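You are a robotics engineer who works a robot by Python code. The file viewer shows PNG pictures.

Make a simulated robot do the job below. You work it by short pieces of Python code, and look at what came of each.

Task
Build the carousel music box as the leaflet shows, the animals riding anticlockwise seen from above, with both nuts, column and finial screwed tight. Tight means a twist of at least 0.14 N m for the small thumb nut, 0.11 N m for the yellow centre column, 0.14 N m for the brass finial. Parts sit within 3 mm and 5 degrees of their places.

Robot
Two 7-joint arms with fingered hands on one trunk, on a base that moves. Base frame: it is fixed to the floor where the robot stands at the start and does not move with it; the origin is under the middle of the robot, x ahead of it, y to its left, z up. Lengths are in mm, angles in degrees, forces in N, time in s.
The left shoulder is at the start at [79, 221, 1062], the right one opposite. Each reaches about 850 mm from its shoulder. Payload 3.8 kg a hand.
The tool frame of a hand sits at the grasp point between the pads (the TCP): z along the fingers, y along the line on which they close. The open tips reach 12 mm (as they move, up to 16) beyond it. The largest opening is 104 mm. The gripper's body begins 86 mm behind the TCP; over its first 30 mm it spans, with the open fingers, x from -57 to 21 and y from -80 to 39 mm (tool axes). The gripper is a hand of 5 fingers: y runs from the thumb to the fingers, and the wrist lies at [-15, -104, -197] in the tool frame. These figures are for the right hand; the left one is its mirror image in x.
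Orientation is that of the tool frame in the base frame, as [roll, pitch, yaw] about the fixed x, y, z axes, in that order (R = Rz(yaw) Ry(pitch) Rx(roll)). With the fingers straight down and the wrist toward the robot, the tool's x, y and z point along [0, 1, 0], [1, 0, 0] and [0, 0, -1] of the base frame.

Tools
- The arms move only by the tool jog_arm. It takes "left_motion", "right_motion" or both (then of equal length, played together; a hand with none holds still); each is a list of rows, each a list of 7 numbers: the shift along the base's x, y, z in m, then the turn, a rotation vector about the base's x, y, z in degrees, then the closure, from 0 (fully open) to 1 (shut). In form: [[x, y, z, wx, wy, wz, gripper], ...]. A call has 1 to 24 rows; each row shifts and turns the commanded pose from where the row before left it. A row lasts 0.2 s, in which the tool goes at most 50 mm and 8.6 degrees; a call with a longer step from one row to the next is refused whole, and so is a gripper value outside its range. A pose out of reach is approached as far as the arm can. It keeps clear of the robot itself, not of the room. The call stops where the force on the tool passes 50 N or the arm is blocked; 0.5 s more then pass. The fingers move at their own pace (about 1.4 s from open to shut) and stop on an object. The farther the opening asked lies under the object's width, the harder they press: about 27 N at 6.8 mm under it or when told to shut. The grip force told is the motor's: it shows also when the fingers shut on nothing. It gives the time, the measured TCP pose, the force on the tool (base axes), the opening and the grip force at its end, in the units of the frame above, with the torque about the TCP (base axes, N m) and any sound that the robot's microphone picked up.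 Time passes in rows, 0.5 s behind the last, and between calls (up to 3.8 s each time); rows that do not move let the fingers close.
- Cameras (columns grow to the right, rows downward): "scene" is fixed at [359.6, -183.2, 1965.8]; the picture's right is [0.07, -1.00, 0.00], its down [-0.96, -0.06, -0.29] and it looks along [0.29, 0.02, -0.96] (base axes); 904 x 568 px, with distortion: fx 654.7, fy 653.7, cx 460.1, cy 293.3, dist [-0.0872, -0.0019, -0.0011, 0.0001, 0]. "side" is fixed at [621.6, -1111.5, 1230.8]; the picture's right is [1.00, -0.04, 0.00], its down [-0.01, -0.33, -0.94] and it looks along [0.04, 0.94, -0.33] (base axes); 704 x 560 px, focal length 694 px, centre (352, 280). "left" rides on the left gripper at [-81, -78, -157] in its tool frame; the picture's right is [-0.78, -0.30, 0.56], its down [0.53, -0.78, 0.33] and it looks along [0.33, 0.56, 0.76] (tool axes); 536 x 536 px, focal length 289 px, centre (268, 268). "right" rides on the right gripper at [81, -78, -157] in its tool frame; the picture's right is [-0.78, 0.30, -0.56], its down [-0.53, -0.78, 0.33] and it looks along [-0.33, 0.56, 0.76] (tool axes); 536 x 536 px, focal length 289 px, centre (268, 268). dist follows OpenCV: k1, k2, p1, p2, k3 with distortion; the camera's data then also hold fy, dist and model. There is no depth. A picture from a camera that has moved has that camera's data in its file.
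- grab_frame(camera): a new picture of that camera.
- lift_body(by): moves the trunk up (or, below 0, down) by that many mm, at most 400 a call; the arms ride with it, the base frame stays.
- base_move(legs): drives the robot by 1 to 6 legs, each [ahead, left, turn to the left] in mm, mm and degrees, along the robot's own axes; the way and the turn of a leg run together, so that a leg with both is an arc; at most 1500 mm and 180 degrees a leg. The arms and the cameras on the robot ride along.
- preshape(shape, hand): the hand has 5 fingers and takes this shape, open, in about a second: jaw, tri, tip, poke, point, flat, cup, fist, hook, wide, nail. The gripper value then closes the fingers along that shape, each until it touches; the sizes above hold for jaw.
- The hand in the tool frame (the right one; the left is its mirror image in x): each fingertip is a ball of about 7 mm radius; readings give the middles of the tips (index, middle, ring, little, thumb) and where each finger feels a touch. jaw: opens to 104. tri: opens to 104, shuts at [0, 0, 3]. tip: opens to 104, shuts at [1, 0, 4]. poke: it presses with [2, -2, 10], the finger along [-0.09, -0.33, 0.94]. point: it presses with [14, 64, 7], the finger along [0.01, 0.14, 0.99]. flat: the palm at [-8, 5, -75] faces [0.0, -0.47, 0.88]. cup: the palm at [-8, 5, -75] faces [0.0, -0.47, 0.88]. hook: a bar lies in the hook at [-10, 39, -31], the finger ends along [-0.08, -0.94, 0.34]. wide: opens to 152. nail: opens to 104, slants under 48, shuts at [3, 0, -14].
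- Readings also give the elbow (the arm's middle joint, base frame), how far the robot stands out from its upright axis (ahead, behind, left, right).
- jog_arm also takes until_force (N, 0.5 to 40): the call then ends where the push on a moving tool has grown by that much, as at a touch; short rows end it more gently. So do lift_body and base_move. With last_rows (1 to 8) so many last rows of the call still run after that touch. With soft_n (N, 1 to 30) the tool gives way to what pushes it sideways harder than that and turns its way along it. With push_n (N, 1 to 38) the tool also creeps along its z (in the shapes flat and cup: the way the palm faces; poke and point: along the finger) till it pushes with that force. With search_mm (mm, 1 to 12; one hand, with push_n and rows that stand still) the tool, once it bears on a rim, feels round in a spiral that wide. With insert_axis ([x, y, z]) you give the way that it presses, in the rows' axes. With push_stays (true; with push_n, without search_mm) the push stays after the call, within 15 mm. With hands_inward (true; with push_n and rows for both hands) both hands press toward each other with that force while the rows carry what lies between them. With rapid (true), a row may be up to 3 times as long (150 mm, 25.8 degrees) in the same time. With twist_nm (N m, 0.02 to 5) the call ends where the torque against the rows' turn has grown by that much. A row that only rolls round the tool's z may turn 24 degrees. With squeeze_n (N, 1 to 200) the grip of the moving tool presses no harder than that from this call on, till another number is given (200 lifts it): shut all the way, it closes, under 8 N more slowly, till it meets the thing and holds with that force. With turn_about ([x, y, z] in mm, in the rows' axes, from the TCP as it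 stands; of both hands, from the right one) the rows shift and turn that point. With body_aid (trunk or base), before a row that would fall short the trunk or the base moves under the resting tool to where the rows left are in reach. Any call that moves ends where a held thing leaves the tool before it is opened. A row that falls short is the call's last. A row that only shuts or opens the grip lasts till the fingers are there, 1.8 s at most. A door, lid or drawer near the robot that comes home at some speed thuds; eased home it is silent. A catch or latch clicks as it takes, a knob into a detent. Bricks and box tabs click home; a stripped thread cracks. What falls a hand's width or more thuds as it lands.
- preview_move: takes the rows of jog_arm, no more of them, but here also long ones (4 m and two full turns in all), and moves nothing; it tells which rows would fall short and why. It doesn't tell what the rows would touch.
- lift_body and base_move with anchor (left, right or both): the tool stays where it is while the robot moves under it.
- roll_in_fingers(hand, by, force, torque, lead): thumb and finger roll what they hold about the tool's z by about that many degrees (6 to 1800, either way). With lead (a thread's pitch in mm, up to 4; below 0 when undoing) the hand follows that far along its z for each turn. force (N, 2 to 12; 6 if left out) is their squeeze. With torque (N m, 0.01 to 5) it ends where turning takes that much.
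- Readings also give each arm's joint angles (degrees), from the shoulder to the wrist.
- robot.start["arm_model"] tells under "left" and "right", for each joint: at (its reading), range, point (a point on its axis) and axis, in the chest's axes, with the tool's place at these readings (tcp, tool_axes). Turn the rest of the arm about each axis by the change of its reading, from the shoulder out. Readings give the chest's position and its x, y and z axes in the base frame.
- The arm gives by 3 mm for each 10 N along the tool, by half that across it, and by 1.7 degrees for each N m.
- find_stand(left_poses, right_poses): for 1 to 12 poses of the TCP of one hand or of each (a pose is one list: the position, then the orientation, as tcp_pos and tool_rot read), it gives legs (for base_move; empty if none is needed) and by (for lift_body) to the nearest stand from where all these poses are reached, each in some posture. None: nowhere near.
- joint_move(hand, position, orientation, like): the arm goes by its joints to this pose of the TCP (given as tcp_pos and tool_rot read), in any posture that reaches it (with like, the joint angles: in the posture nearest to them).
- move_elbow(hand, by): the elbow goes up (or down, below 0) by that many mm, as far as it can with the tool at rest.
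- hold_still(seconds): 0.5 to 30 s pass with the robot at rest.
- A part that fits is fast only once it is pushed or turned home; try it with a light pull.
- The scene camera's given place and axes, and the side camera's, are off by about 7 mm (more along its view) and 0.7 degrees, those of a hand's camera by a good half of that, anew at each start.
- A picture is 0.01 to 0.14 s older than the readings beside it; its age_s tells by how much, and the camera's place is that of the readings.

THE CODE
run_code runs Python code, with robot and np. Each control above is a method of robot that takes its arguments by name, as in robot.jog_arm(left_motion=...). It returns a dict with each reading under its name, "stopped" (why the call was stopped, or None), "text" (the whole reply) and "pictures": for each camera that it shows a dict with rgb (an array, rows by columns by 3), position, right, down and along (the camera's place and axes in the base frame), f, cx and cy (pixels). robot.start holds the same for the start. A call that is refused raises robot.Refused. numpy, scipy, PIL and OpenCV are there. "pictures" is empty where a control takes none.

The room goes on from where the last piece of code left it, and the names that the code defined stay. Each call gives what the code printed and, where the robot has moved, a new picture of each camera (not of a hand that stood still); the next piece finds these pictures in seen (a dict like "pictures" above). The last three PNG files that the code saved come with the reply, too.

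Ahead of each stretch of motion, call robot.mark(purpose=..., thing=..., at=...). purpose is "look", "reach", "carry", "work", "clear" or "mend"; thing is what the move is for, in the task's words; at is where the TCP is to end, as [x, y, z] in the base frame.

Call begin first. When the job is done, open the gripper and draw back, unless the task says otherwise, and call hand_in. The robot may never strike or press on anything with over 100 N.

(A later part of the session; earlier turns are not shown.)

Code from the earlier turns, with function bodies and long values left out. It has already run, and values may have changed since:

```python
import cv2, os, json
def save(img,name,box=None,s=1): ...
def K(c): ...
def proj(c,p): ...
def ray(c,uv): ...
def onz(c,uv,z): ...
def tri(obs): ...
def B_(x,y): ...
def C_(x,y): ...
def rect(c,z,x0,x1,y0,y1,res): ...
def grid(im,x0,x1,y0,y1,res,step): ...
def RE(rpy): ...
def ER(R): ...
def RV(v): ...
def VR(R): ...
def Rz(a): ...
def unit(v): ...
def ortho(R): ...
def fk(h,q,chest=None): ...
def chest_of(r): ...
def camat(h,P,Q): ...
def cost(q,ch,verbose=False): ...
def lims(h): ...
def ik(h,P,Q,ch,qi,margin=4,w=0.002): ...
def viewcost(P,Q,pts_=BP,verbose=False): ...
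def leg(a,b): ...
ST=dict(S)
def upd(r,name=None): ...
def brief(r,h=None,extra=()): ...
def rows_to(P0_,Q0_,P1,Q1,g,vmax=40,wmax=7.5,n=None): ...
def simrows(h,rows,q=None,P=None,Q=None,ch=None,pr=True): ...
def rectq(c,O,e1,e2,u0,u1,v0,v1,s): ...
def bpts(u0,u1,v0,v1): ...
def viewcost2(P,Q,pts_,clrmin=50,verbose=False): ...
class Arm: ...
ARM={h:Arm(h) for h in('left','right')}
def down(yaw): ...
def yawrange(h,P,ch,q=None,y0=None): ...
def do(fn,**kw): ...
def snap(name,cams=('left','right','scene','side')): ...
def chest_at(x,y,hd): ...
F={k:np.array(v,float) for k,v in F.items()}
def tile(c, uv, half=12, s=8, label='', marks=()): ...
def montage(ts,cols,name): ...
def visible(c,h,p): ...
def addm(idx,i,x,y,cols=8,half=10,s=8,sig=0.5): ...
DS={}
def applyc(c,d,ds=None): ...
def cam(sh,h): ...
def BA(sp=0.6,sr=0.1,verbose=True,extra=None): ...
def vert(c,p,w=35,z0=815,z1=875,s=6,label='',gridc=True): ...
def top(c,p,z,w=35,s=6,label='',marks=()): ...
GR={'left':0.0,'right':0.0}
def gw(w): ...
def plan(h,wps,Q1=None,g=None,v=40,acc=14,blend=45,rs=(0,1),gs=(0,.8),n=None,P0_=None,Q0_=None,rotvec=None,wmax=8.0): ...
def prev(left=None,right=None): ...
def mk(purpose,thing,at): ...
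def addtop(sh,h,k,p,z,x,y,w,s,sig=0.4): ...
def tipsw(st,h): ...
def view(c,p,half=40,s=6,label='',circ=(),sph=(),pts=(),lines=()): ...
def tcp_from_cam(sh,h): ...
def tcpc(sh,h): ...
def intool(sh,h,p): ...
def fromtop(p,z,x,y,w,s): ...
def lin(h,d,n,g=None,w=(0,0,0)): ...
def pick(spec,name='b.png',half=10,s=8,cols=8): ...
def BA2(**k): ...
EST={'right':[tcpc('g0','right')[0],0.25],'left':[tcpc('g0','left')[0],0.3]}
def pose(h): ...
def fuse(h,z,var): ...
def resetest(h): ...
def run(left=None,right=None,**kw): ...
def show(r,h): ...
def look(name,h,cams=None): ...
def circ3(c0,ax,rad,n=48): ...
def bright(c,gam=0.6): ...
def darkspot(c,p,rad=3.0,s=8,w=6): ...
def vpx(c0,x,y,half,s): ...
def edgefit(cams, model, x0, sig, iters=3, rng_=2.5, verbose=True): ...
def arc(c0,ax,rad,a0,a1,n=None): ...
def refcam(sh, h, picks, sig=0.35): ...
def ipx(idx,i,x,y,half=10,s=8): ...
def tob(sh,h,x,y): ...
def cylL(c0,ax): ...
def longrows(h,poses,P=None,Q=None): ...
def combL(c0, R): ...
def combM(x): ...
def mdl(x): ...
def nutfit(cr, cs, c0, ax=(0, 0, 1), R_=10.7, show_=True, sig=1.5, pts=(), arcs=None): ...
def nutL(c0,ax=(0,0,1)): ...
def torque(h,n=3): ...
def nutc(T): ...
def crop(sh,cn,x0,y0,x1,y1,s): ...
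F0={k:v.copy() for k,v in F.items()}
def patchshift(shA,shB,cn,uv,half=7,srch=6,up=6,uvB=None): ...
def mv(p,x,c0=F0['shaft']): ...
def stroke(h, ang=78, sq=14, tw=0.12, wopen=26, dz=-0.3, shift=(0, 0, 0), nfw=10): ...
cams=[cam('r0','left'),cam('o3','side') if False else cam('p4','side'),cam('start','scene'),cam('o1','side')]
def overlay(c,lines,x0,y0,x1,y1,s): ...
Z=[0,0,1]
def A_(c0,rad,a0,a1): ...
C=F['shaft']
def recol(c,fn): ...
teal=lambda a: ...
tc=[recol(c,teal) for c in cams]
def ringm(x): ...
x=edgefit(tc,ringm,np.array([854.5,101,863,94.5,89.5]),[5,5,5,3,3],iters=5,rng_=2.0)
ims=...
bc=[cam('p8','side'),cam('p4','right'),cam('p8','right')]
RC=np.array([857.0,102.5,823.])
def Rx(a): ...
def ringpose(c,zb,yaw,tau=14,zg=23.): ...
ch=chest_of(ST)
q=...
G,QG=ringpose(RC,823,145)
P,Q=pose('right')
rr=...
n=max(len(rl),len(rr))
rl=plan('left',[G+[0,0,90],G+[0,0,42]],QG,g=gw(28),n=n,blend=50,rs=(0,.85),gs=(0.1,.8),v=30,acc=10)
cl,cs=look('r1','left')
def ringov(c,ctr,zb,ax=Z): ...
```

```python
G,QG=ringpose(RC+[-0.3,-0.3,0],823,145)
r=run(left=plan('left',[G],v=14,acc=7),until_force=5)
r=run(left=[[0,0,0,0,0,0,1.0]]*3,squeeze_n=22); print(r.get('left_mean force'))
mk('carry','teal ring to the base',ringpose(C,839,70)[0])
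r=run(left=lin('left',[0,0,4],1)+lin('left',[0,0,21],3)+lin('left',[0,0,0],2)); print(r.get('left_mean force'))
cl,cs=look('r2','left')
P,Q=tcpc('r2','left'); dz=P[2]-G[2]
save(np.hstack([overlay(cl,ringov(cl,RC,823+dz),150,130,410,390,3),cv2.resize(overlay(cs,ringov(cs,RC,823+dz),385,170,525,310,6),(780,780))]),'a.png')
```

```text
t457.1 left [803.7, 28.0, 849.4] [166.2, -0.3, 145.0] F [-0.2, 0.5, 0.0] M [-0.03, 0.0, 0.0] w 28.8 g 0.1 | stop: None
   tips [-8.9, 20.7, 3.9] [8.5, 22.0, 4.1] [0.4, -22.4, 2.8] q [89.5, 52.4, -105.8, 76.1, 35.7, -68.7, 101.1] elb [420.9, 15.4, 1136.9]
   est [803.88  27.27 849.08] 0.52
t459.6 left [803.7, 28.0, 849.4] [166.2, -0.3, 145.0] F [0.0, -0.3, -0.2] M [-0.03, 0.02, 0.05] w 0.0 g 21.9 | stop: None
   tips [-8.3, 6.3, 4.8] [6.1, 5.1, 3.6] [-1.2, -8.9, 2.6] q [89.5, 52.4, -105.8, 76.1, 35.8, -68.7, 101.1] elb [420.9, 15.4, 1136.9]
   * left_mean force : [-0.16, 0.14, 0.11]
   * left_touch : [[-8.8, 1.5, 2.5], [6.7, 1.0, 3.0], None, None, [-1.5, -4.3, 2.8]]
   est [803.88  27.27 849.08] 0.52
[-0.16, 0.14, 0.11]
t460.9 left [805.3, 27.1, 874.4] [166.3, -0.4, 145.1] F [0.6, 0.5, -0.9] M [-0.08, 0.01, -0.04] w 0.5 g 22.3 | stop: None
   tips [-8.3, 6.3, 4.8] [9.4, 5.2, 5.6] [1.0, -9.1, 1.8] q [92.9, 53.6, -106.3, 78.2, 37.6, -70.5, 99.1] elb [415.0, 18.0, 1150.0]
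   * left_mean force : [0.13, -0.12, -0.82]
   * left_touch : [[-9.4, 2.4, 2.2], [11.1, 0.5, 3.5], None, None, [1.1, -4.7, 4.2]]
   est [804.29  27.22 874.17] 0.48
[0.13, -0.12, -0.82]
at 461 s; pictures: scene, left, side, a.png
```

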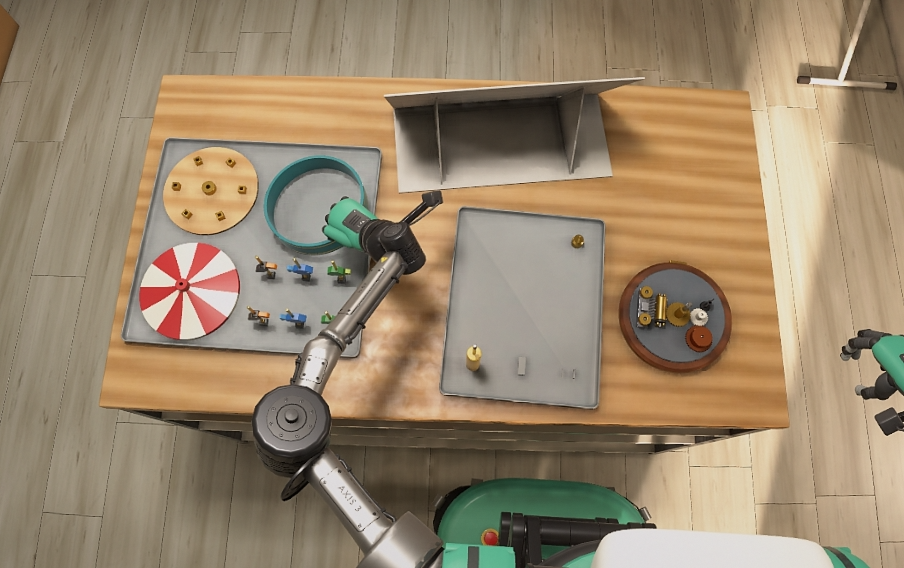

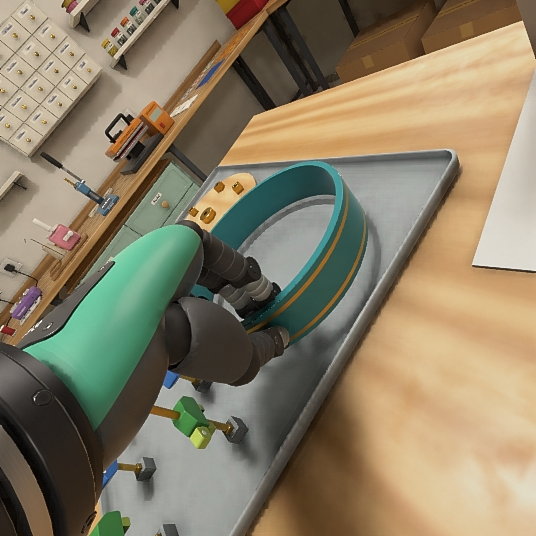

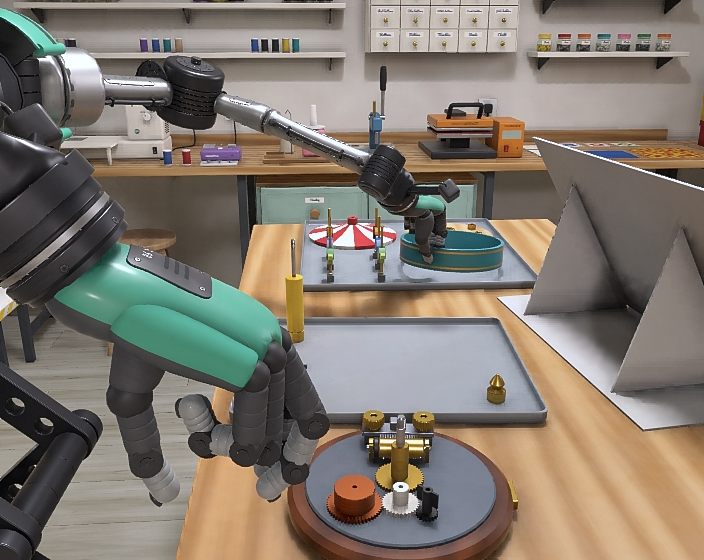

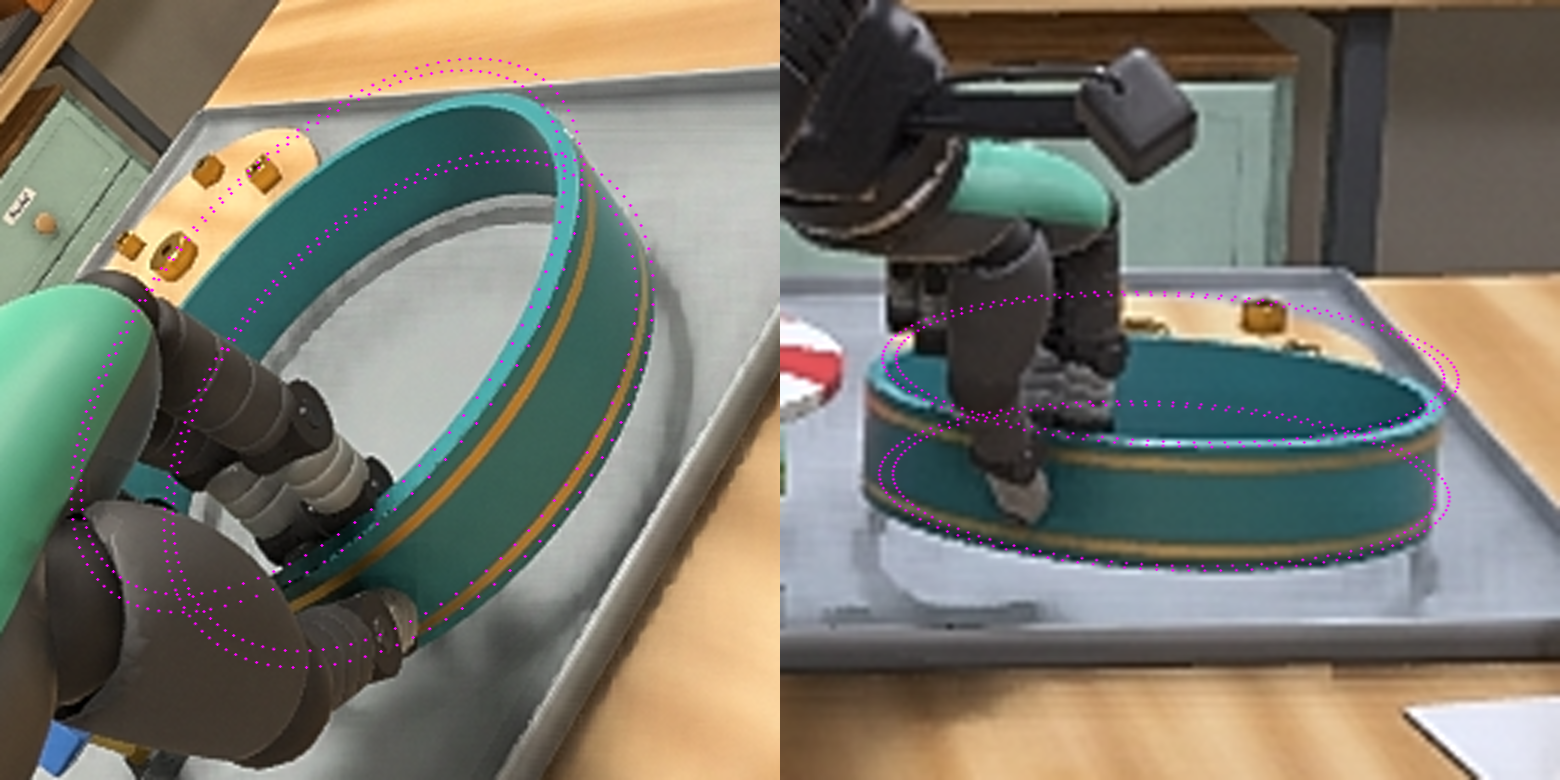

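```python
def ringfit(sh,x0,arcs,camsl,rng=2.5,iters=6,sig=(6,6,6,5,5)):
    cc=[cam(sh,k) for k in camsl]; tc=[recol(c,teal) for c in cc]
    def m(x):
        ax=unit(np.array([np.tan(np.radians(x[3])),np.tan(np.radians(x[4])),1])); c0=np.array(x[:3])
        return [(ci,arc(c0+(40*ax if e[0]=='t' else 0),ax,93.6 if e[1]=='o' else 89.0,a0,a1,n=max(6,int(abs(a1-a0)/3)))) for ci,e,a0,a1 in arcs]
    x=edgefit(tc,m,np.array(x0,float),sig,iters=iters,rng_=rng)
    return x,m,cc
arcs=[(0,'to',-5,60),(0,'bi',-10,70),(0,'bo',-100,-35),(0,'ti',-100,-35),(1,'bo',-170,-10),(1,'to',5,50),(2,'to',-20,110),(2,'bi',-20,110),(2,'ti',150,185)]
x,m,cc=ringfit('r2',[854,107,838,3,5],arcs,['left','side','scene'])
def axof(x): return unit(np.array([np.tan(np.radians(x[3])),np.tan(np.radians(x[4])),1]))
ims=[overlay(cc[0],[L for i,L in m(x) if i==0],150,130,410,390,2),overlay(cc[1],[L for i,L in m(x) if i==1],390,170,520,300,4),overlay(cc[2],[L for i,L in m(x) if i==2],250,140,380,270,4)]
save(np.hstack(ims),'a.png')
P,Q=tcpc('r2','left'); rin=Q.T@(x[:3]-P); rax=Q.T@axof(x); print(rin,rax)
```

```text
fit [851.22 100.87 842.76   2.81   5.34] +- [0.17 0.16 0.19 0.09 0.09] med res 0.20094630946185588
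[ 3.79 77.31 51.5 ] [ 0.02  0.34 -0.94]
at 461 s; pictures: a.png
```

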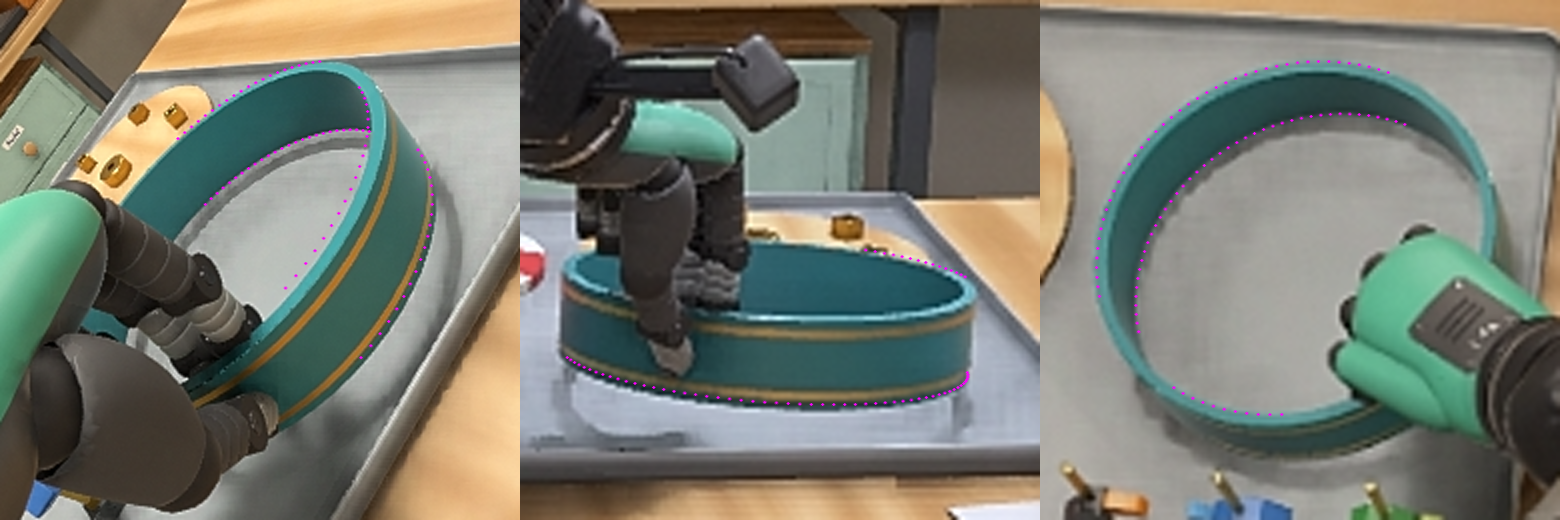

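```python
def rotto(a,b):
    a,b=unit(a),unit(b); v=np.cross(a,b); s=np.linalg.norm(v); return RV(v/(s+1e-12)*np.degrees(np.arctan2(s,a@b)))
def heldpose(Q,pin,axin,target,dyaw):
    Q1=Rz(dyaw)@rotto(Q@axin,np.array([0,0,1.]))@Q; return np.array(target)-Q1@pin,Q1
def trace(h,rows):
    P,Q=pose(h); out=[]
    for rw in rows:
        P=P+np.array(rw[:3])*1000; Q=RV(np.array(rw[3:6]))@Q; out.append((P.copy(),Q.copy()))
    return out
P,Q=pose('left')
H,QH=heldpose(Q,rin,rax,[C[0],C[1],925],-78); print(H,ER(QH))
rows=plan('left',[P+[0,0,115],[715,-110,1000],[650,-330,1000],H+[0,0,25],H],QH,v=42,acc=9,blend=70,rs=(0.12,0.9))
for p_,q_ in trace('left',rows): print(p_.round(),(p_+q_@rin).round(),ER(q_).round())
prev(left=rows[:24])
```

```text
[ 604.22 -538.58  947.11] [160.14  -0.91  67.17]
[804.  27. 883.] [851. 101. 851.] [166.  -0. 145.]
[804.  27. 901.] [851. 101. 869.] [166.  -0. 145.]
[804.  27. 927.] [851. 101. 896.] [166.  -0. 145.]
[799.  19. 961.] [847.  93. 930.] [166.  -0. 145.]
[783.  -6. 988.] [837.  62. 957.] [166.  -0. 139.]
[760. -40. 995.] [822.  22. 964.] [165.   0. 133.]
[739. -75. 997.] [806. -19. 967.] [165.   0. 127.]
[ 720. -112.  999.] [793. -63. 970.] [164.   0. 122.]
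[ 704. -150. 1000.] [ 782. -108.  972.] [164.   0. 116.]
[ 691. -190. 1000.] [ 774. -156.  973.] [163.   0. 110.]
[ 680. -229. 1000.] [ 765. -204.  973.] [163.   0. 104.]
[ 668. -269. 1000.] [ 756. -252.  974.] [162.   0.  98.]
[ 657. -309.  999.] [ 746. -301.  974.] [162.   0.  93.]
[ 647. -349.  996.] [ 736. -350.  972.] [162.   0.  87.]
[ 637. -389.  992.] [ 727. -399.  968.] [161.  -0.  81.]
[ 628. -429.  987.] [ 716. -448.  964.] [161.  -0.  75.]
[ 620. -469.  981.] [ 705. -496.  959.] [160.  -1.  70.]
[ 612. -503.  976.] [ 697. -534.  954.] [160.  -1.  67.]
[ 607. -528.  968.] [ 691. -559.  946.] [160.  -1.  67.]
[ 604. -539.  956.] [ 689. -570.  934.] [160.  -1.  67.]
[ 604. -539.  947.] [ 689. -570.  925.] [160.  -1.  67.]
every row is in reach
at 461 s; pictures: scene, side
```

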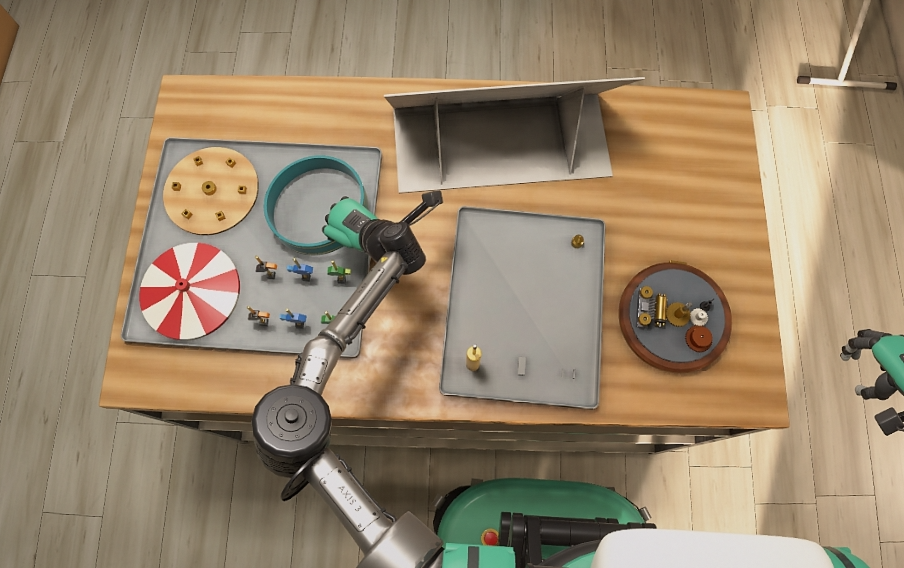

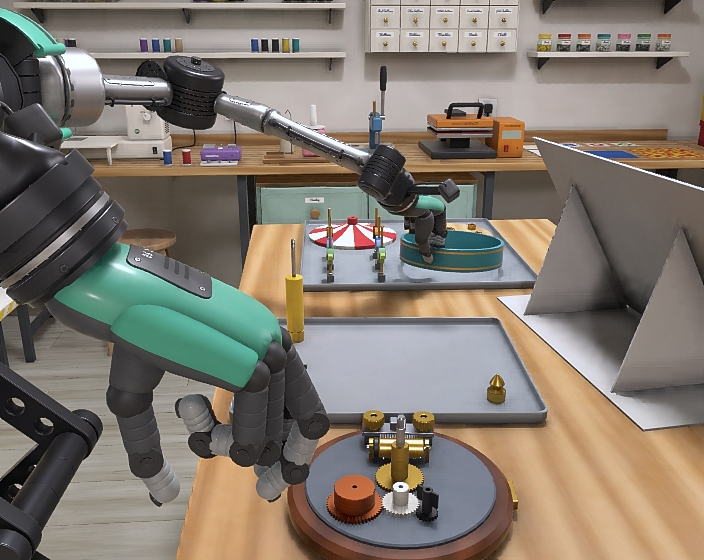

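```python
r=run(left=rows)
cl,cs=look('r3','left',('left','right','side','scene')); DS[('r3','right')]=np.zeros(6)
P,Q=tcpc('r3','left'); c0=P+Q@rin; ax=Q@rax; print(c0,ax)
cr=cam('r3','right')
save(np.hstack([overlay(cl,ringov(cl,c0,c0[2],ax),150,130,410,390,3),overlay(cs,ringov(cs,c0,c0[2],ax),270,300,530,560,3)]),'a.png')
```

```text
t465.9 left [604.2, -537.9, 946.7] [160.1, -0.7, 67.0] F [0.7, 0.3, -0.7] M [0.04, 0.1, -0.02] w 0.0 g 22.1 | stop: None
   tips [-9.9, 4.6, 4.3] [7.8, 5.9, 5.0] [1.0, -9.1, 1.8] q [97.2, 17.1, -103.7, 120.1, 25.1, -76.1, 94.7] elb [504.3, -144.5, 1168.0]
   * left_touch : [[-9.8, 2.3, 2.2], [9.0, 1.8, 3.1], None, None, [-0.4, -4.9, 4.5]]
   est [ 604.2  -537.96  946.74] 0.85
[ 689.17 -570.4   924.95] [0.   0.01 1.  ]
at 466 s; pictures: scene, left, side, a.png
```

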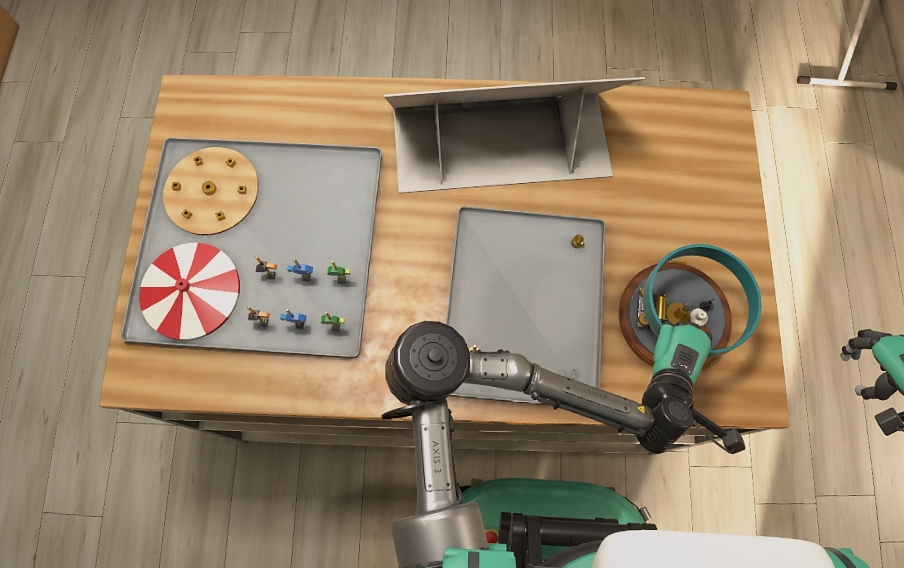

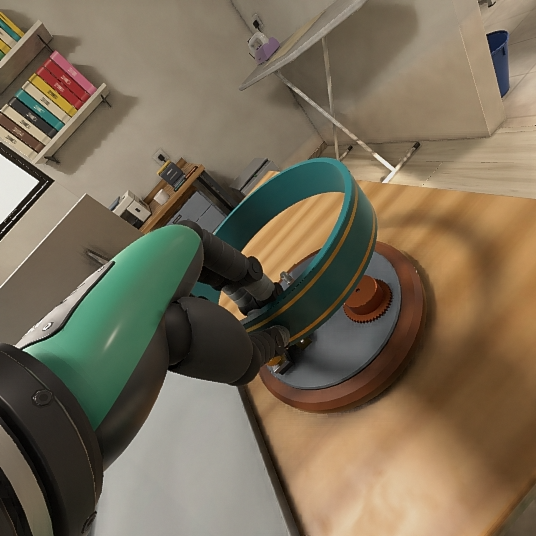

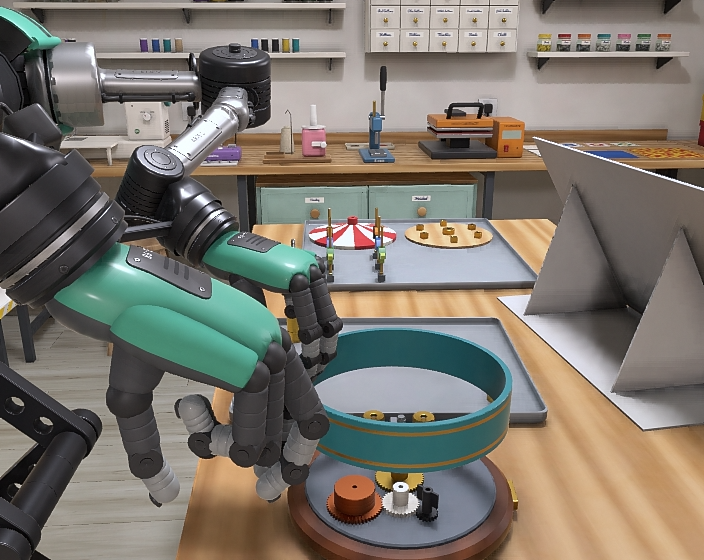

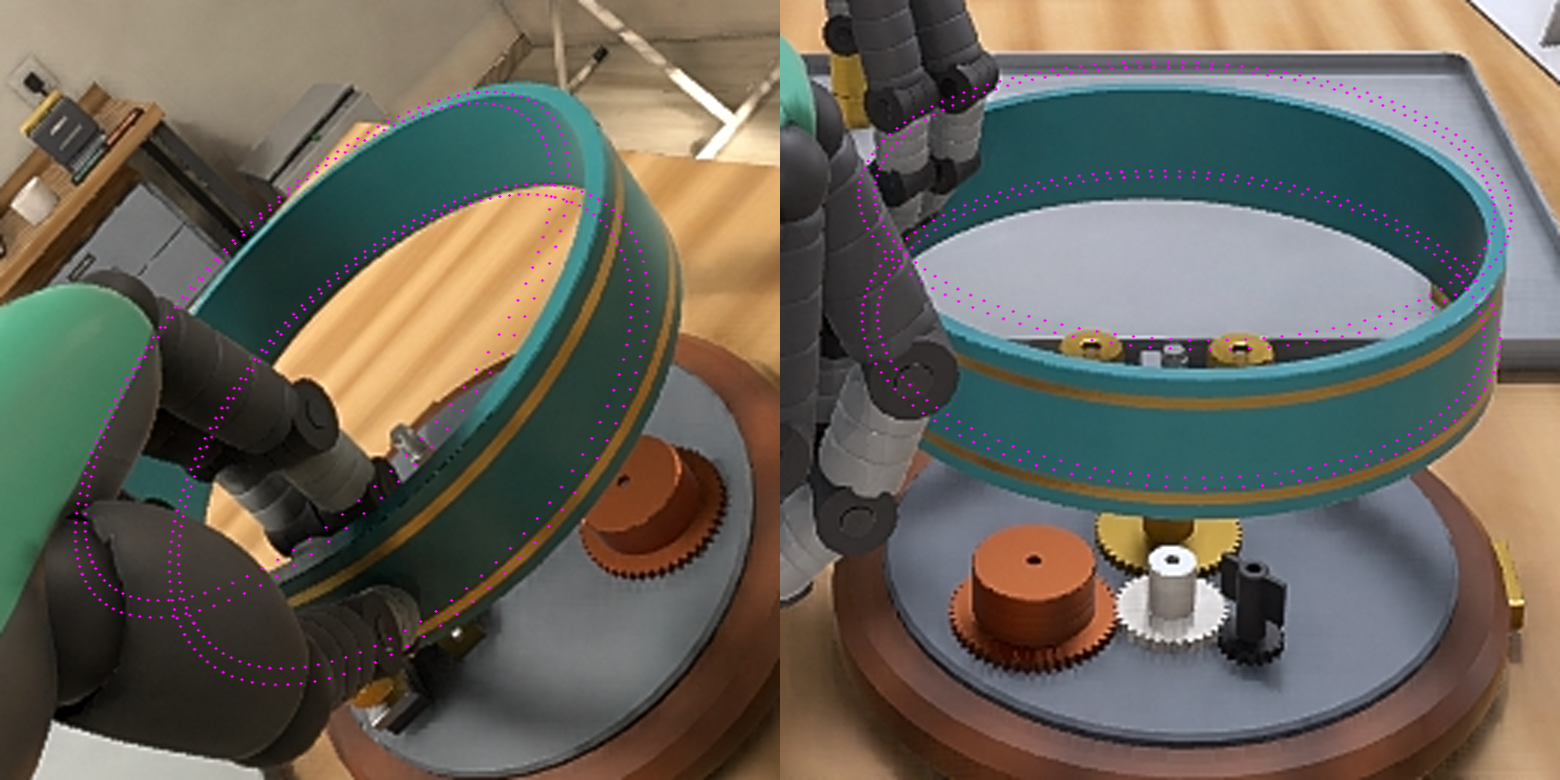

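```python
arcs=[(0,'to',-75,-10),(0,'bi',-75,-10),(0,'bo',-175,-110),(0,'ti',-180,-110),(1,'bo',-140,-20),(1,'to',20,120),(1,'bi',45,130),(1,'ti',-135,-40),(2,'to',-110,20),(2,'bi',-100,-20),(2,'ti',50,130)]
x,m,cc=ringfit('r3',[686,-579,922,0,0],arcs,['left','side','scene'],rng=4,iters=5)
x,m,cc=ringfit('r3',x,arcs,['left','side','scene'],rng=2,iters=4)
ims=[overlay(cc[0],[L for i,L in m(x) if i==0],150,130,410,390,2),overlay(cc[1],[L for i,L in m(x) if i==1],270,280,530,540,2),overlay(cc[2],[L for i,L in m(x) if i==2],640,235,770,365,4)]
save(np.hstack(ims),'a.png')
save(overlay(cr,ringov(cr,x[:3],x[2],axof(x)),0,0,260,260,4),'b.png')
```

```text
fit [ 686.25 -579.25  921.6     0.41    0.79] +- [0.18 0.12 0.08 0.08 0.05] med res 0.40416920677073204
fit [ 686.13 -579.46  921.59    0.41    0.71] +- [0.17 0.13 0.09 0.07 0.04] med res 0.3005950012982379
at 466 s; pictures: a.png, b.png
```

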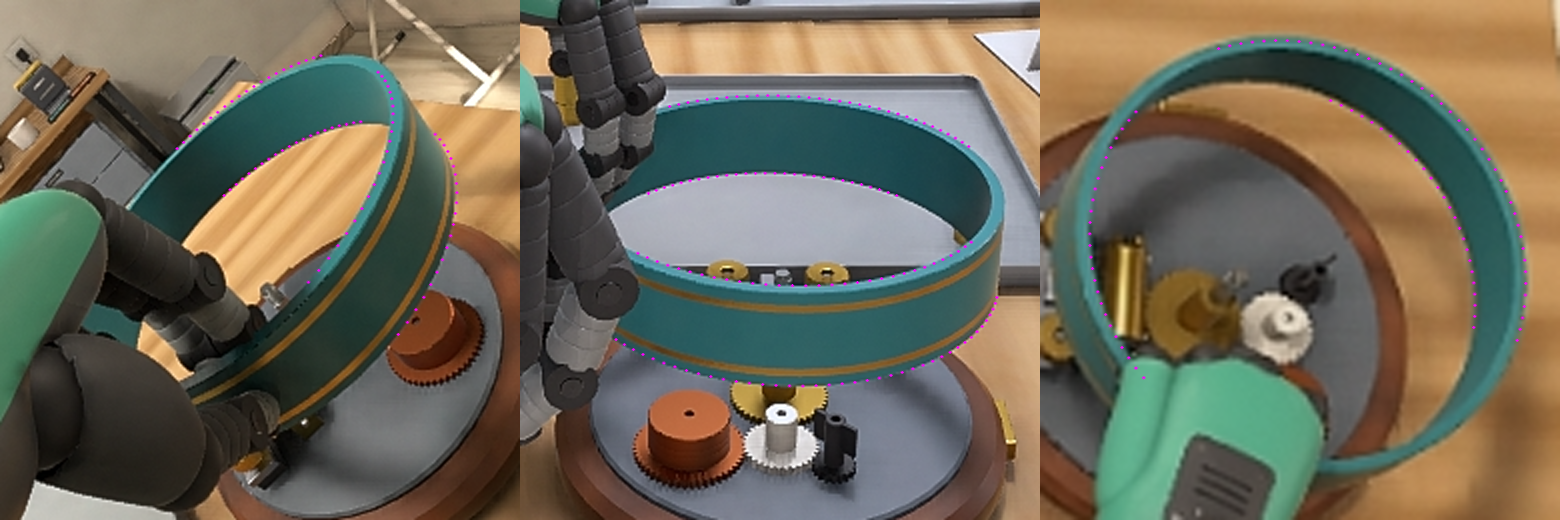

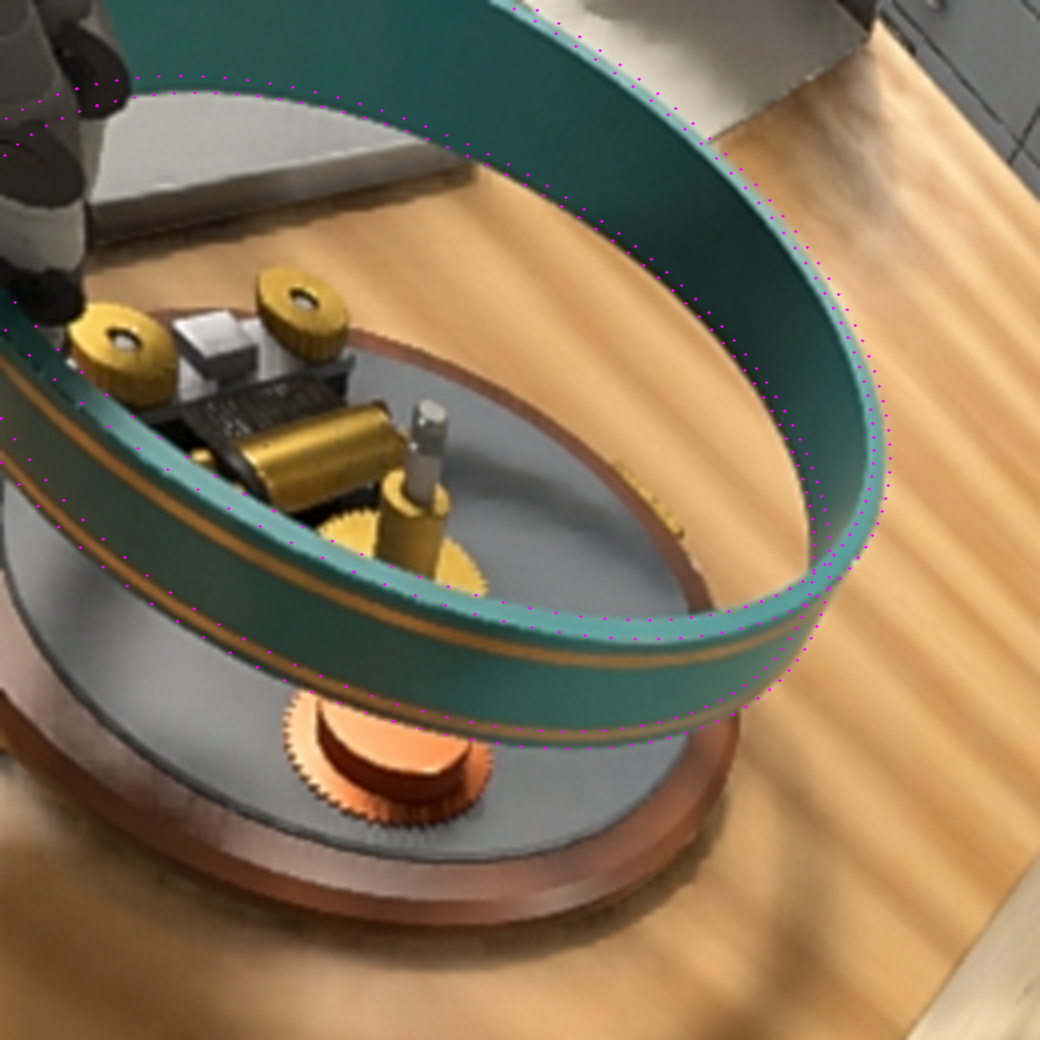

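```python
idx=pick([('r3','right',['shaft','studB','studF']),('r3','left',['shaft','barT']),('r3','side',['barT','whiteT','govT'])],half=10,s=8,cols=8)
save(crop('r3','right',0,0,260,260,4),'a.png')
```

```text
at 466 s; pictures: b.png, a.png
```

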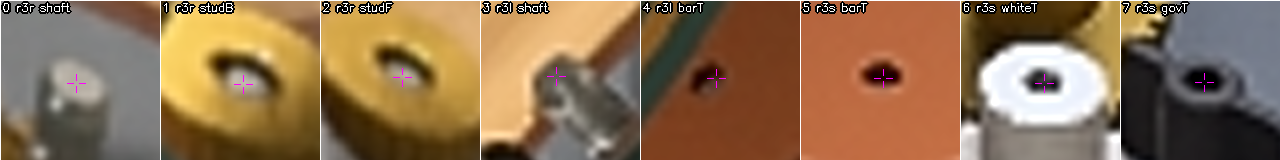

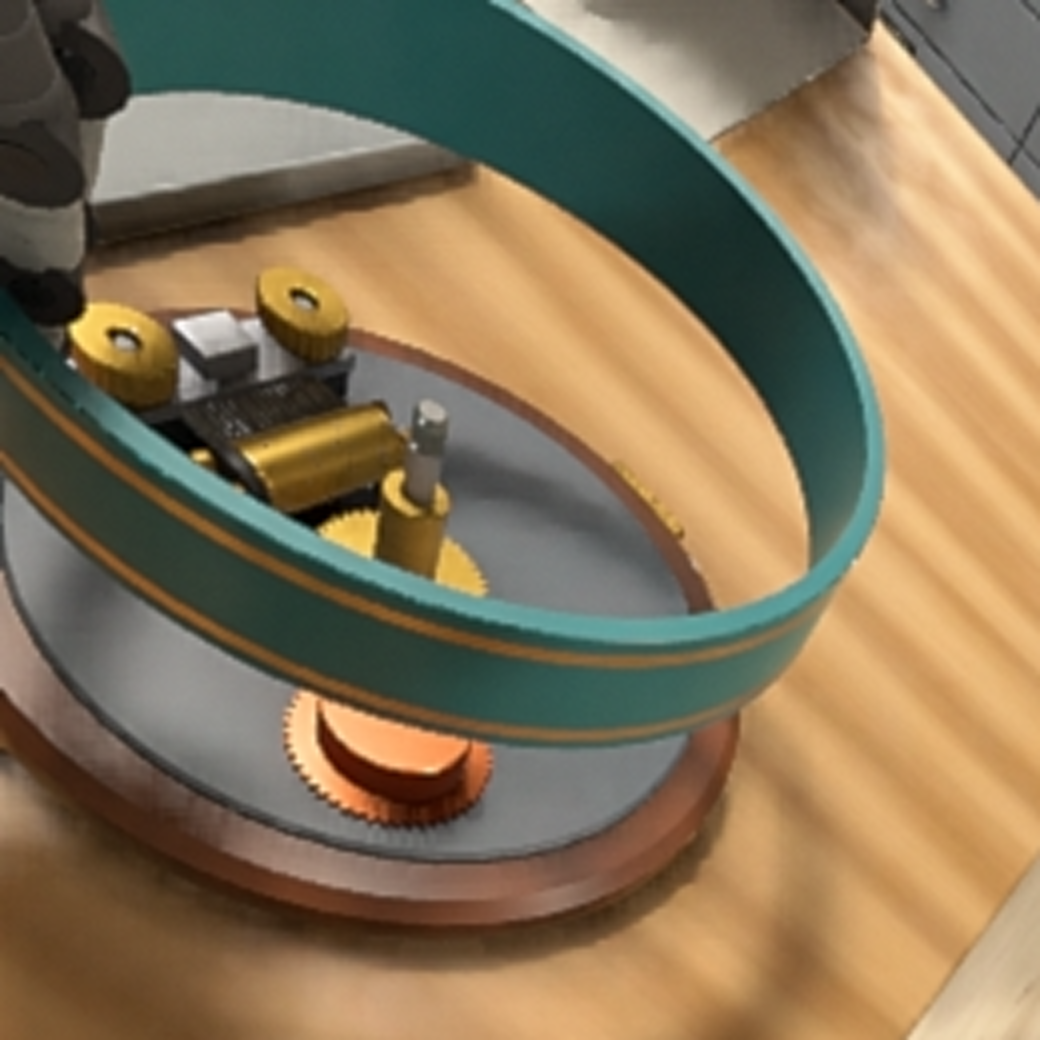

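```python
cr=refcam('r3','right',[(F['shaft'],ipx(idx,0,76,83)),(F['studB'],ipx(idx,1,243,80)),(F['studF'],ipx(idx,2,403,75))])
cl=refcam('r3','left',[(F['shaft'],ipx(idx,3,552,79)),(F['barT'],ipx(idx,4,708,81))])
EST['left']=[tcpc('r3','left')[0].copy(),0.4]
RD=[93.6,89.0,40.]
def ringfit(sh,x0,arcs,camsl,rng=2.5,iters=6,sig=(6,6,6,5,5),free=False,raw=True):
    cc=[cam(sh,k) for k in camsl]; tc=cc if raw else [recol(c,teal) for c in cc]
    def m(x):
        ax=axof(x); c0=np.array(x[:3]); ro,ri,hh=x[5:8] if free else RD
        return [(ci,arc(c0+(hh*ax if e[0]=='t' else 0),ax,ro if e[1]=='o' else ri,a0,a1,n=max(6,int(abs(a1-a0)/3)))) for ci,e,a0,a1 in arcs]
    x=edgefit(tc,m,np.r_[x0[:5],RD] if free else np.array(x0[:5],float),list(sig)+([1,1,1] if free else []),iters=iters,rng_=rng)
    return x,m,cc
arcs2=arcs+[(3,'to',-20,55),(3,'bi',0,100),(3,'bo',-150,-60),(3,'ti',-150,-50)]
x,m,cc=ringfit('r3',x,arcs2,['left','side','scene','right'],rng=3,iters=5,free=True)
ims=[overlay(cc[0],[L for i,L in m(x) if i==0],150,130,410,390,3),overlay(cc[1],[L for i,L in m(x) if i==1],270,280,530,540,3),overlay(cc[2],[L for i,L in m(x) if i==2],640,235,770,365,6),overlay(cc[3],[L for i,L in m(x) if i==3],0,0,260,260,3)]
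montage(ims,2,'a.png')
```

```text
refcam shift [-0.04 -0.04 -0.05 -0.02  0.01  0.01] res [ 0.1 -0.2 -0.   0.2 -0.1  0. ]
refcam shift [-0.28 -0.48 -0.03 -0.03  0.02 -0.03] res [-0.1 -0.   0.3 -0.1]
fit [ 685.7  -579.01  921.42    0.5     0.57   93.8    88.22   39.36] +- [0.09 0.09 0.1  0.06 0.05 0.1  0.12 0.17] med res 0.23190061927944097
at 466 s; pictures: a.png
```

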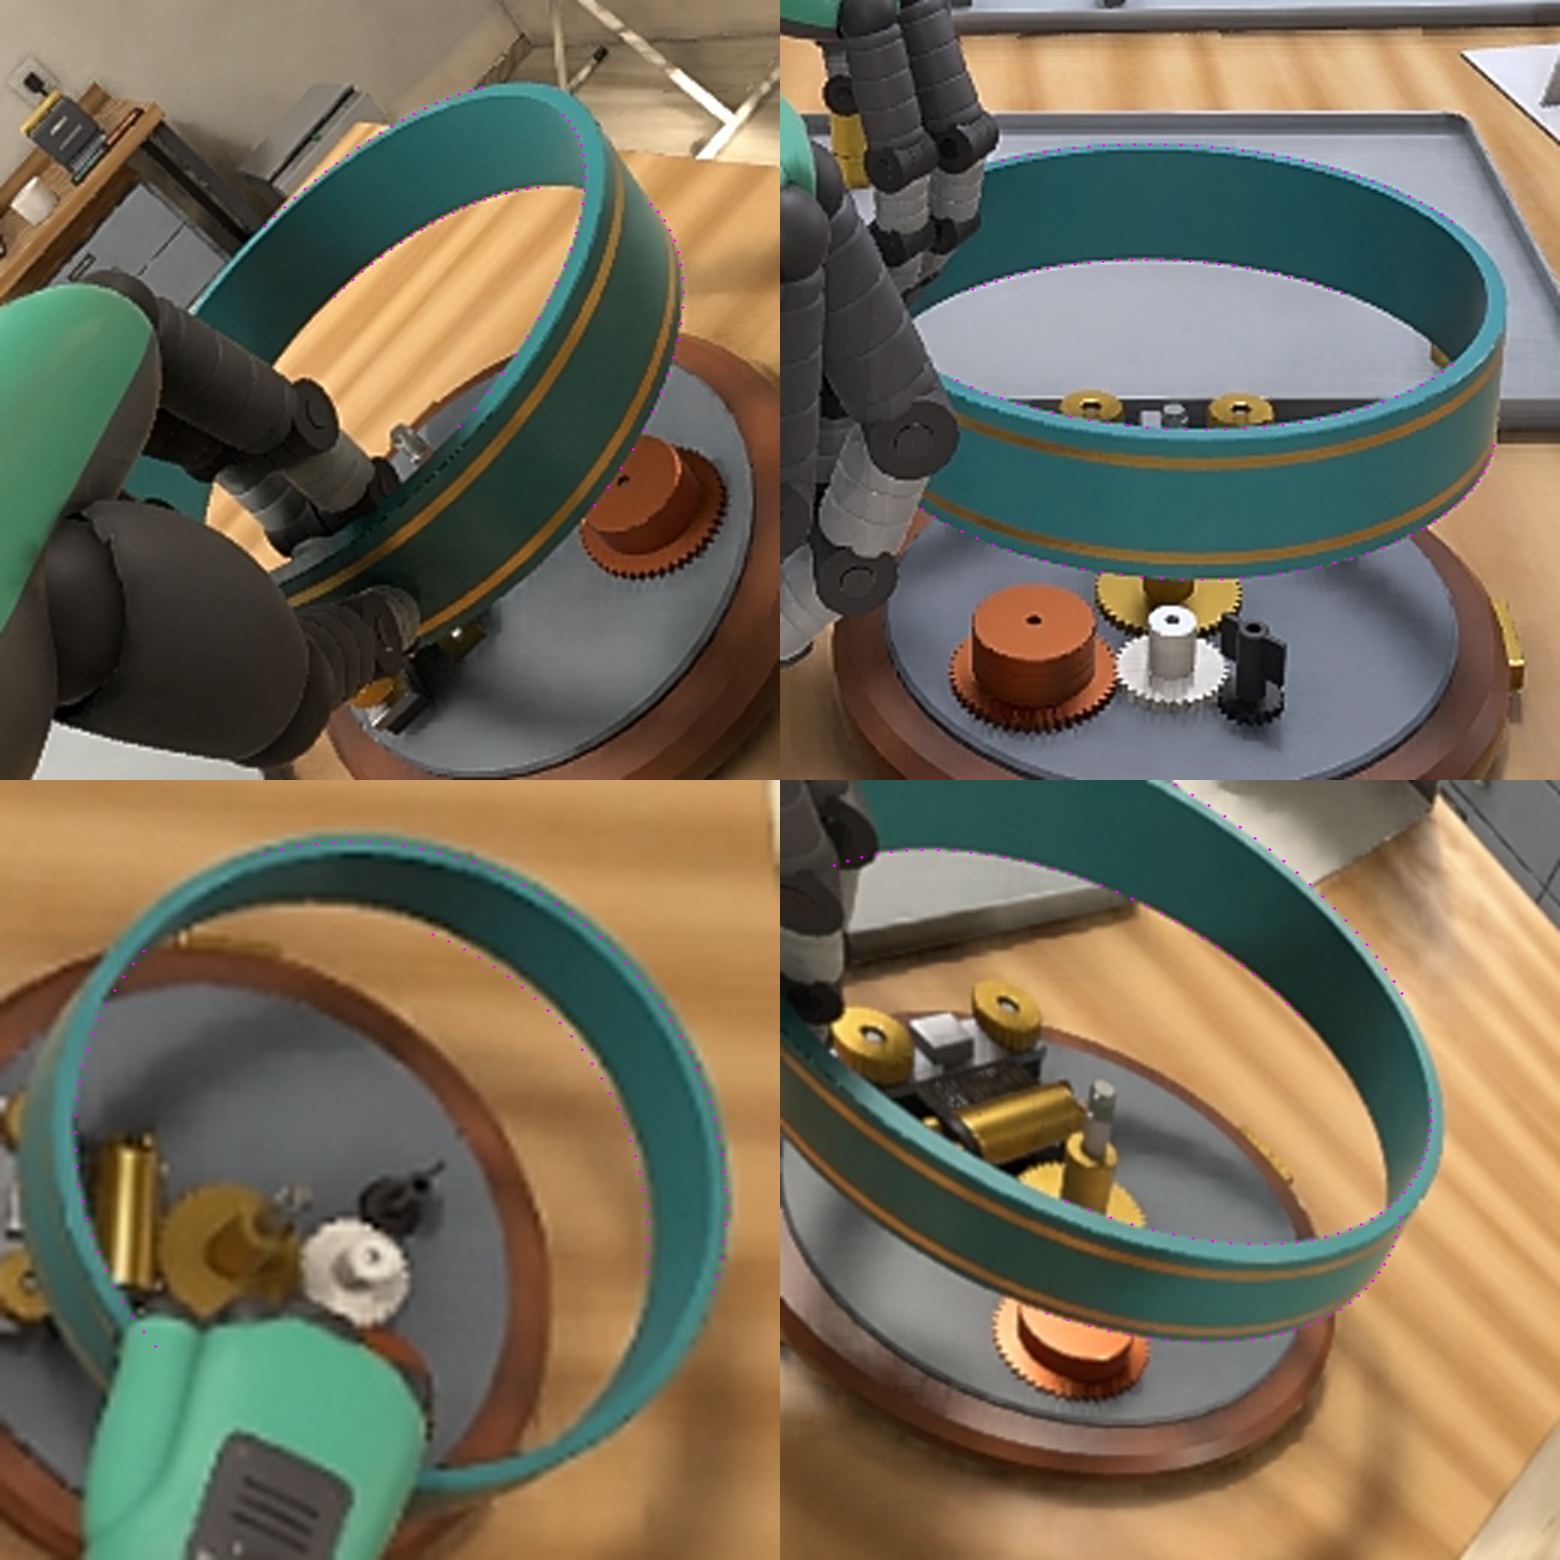

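```python
RD=list(x[5:8]); P,Q=tcpc('r3','left'); rin=Q.T@(x[:3]-P); rax=Q.T@axof(x)
pc=[cam('r1','side'),cam('r3','side'),cam('r3','right')]
def platem(x):
    return [(0,A_([x[0],x[1],841],x[2],20,60)),(0,A_([x[0],x[1],841],x[2],120,150)),(0,A_([x[0],x[1],839],x[2],-150,-10)),(2,A_([x[0],x[1],839],x[2],-190,-60)),(2,A_([x[0],x[1],841],x[2],0,55))]
xp=edgefit(pc,platem,np.array([C[0],C[1],88.]),[2,2,2],iters=4,rng_=2); print(C)
P,Q=pose('left')
H,QH=heldpose(Q,rin,rax,[C[0],C[1],849],0); print(H,ER(QH))
rows=plan('left',[[H[0],H[1],P[2]-22],H],QH,v=16,acc=7,blend=12,rs=(0,.3))
r=run(left=rows,until_force=3)
cl,cs=look('r4','left',('left','right','side','scene')); DS[('r4','right')]=DS[('r3','right')].copy()
P,Q=tcpc('r4','left'); c0=P+Q@rin; ax=Q@rax; print(c0,ax)
arcs3=[(0,'bo',-175,-110),(0,'to',-75,-10),(0,'ti',-180,-110),(1,'bo',-140,-20),(1,'to',20,110),(1,'ti',-135,-40),(2,'to',-20,55),(2,'bo',-170,-60),(2,'ti',-150,-50)]
x,m,cc=ringfit('r4',np.r_[c0,0,0],arcs3,['left','side','right'],rng=2.5,iters=5)
ims=[overlay(cc[0],[L for i,L in m(x) if i==0],150,130,410,390,3),overlay(cc[1],[L for i,L in m(x) if i==1],270,300,530,560,3),overlay(cc[2],[L for i,L in m(x) if i==2],0,0,260,260,3)]
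montage(ims,2,'a.png')
```

```text
fit [ 688.59 -569.74   88.35] +- [0.08 0.11 0.07] med res 0.193937967478559
[ 688.97 -569.76  909.67]
[ 607.27 -530.52  874.23] [159.89  -1.26  67.  ]
t469.4 left [606.7, -530.1, 875.3] [159.4, -1.0, 66.9] F [-0.3, 0.5, -0.9] M [0.03, 0.09, 0.03] w 0.0 g 21.4 | stop: None
   tips [-9.9, 4.6, 4.3] [6.7, 4.7, 3.7] [-1.4, -9.1, 2.2] q [91.2, 16.3, -111.5, 116.4, 14.0, -73.4, 99.8] elb [504.4, -144.3, 1134.2]
   * left_touch : [[-9.8, 2.0, 1.4], [8.2, 1.6, 3.2], None, None, [-0.8, -4.3, 4.1]]
   est [ 607.04 -530.35  874.66] 0.57
[ 688.95 -569.81  850.36] [-0.01  0.01  1.  ]
fit [ 689.76 -568.36  848.64    0.83    0.34] +- [0.16 0.13 0.12 0.08 0.08] med res 0.48947783206420764
at 469 s; pictures: scene, left, side, a.png
```

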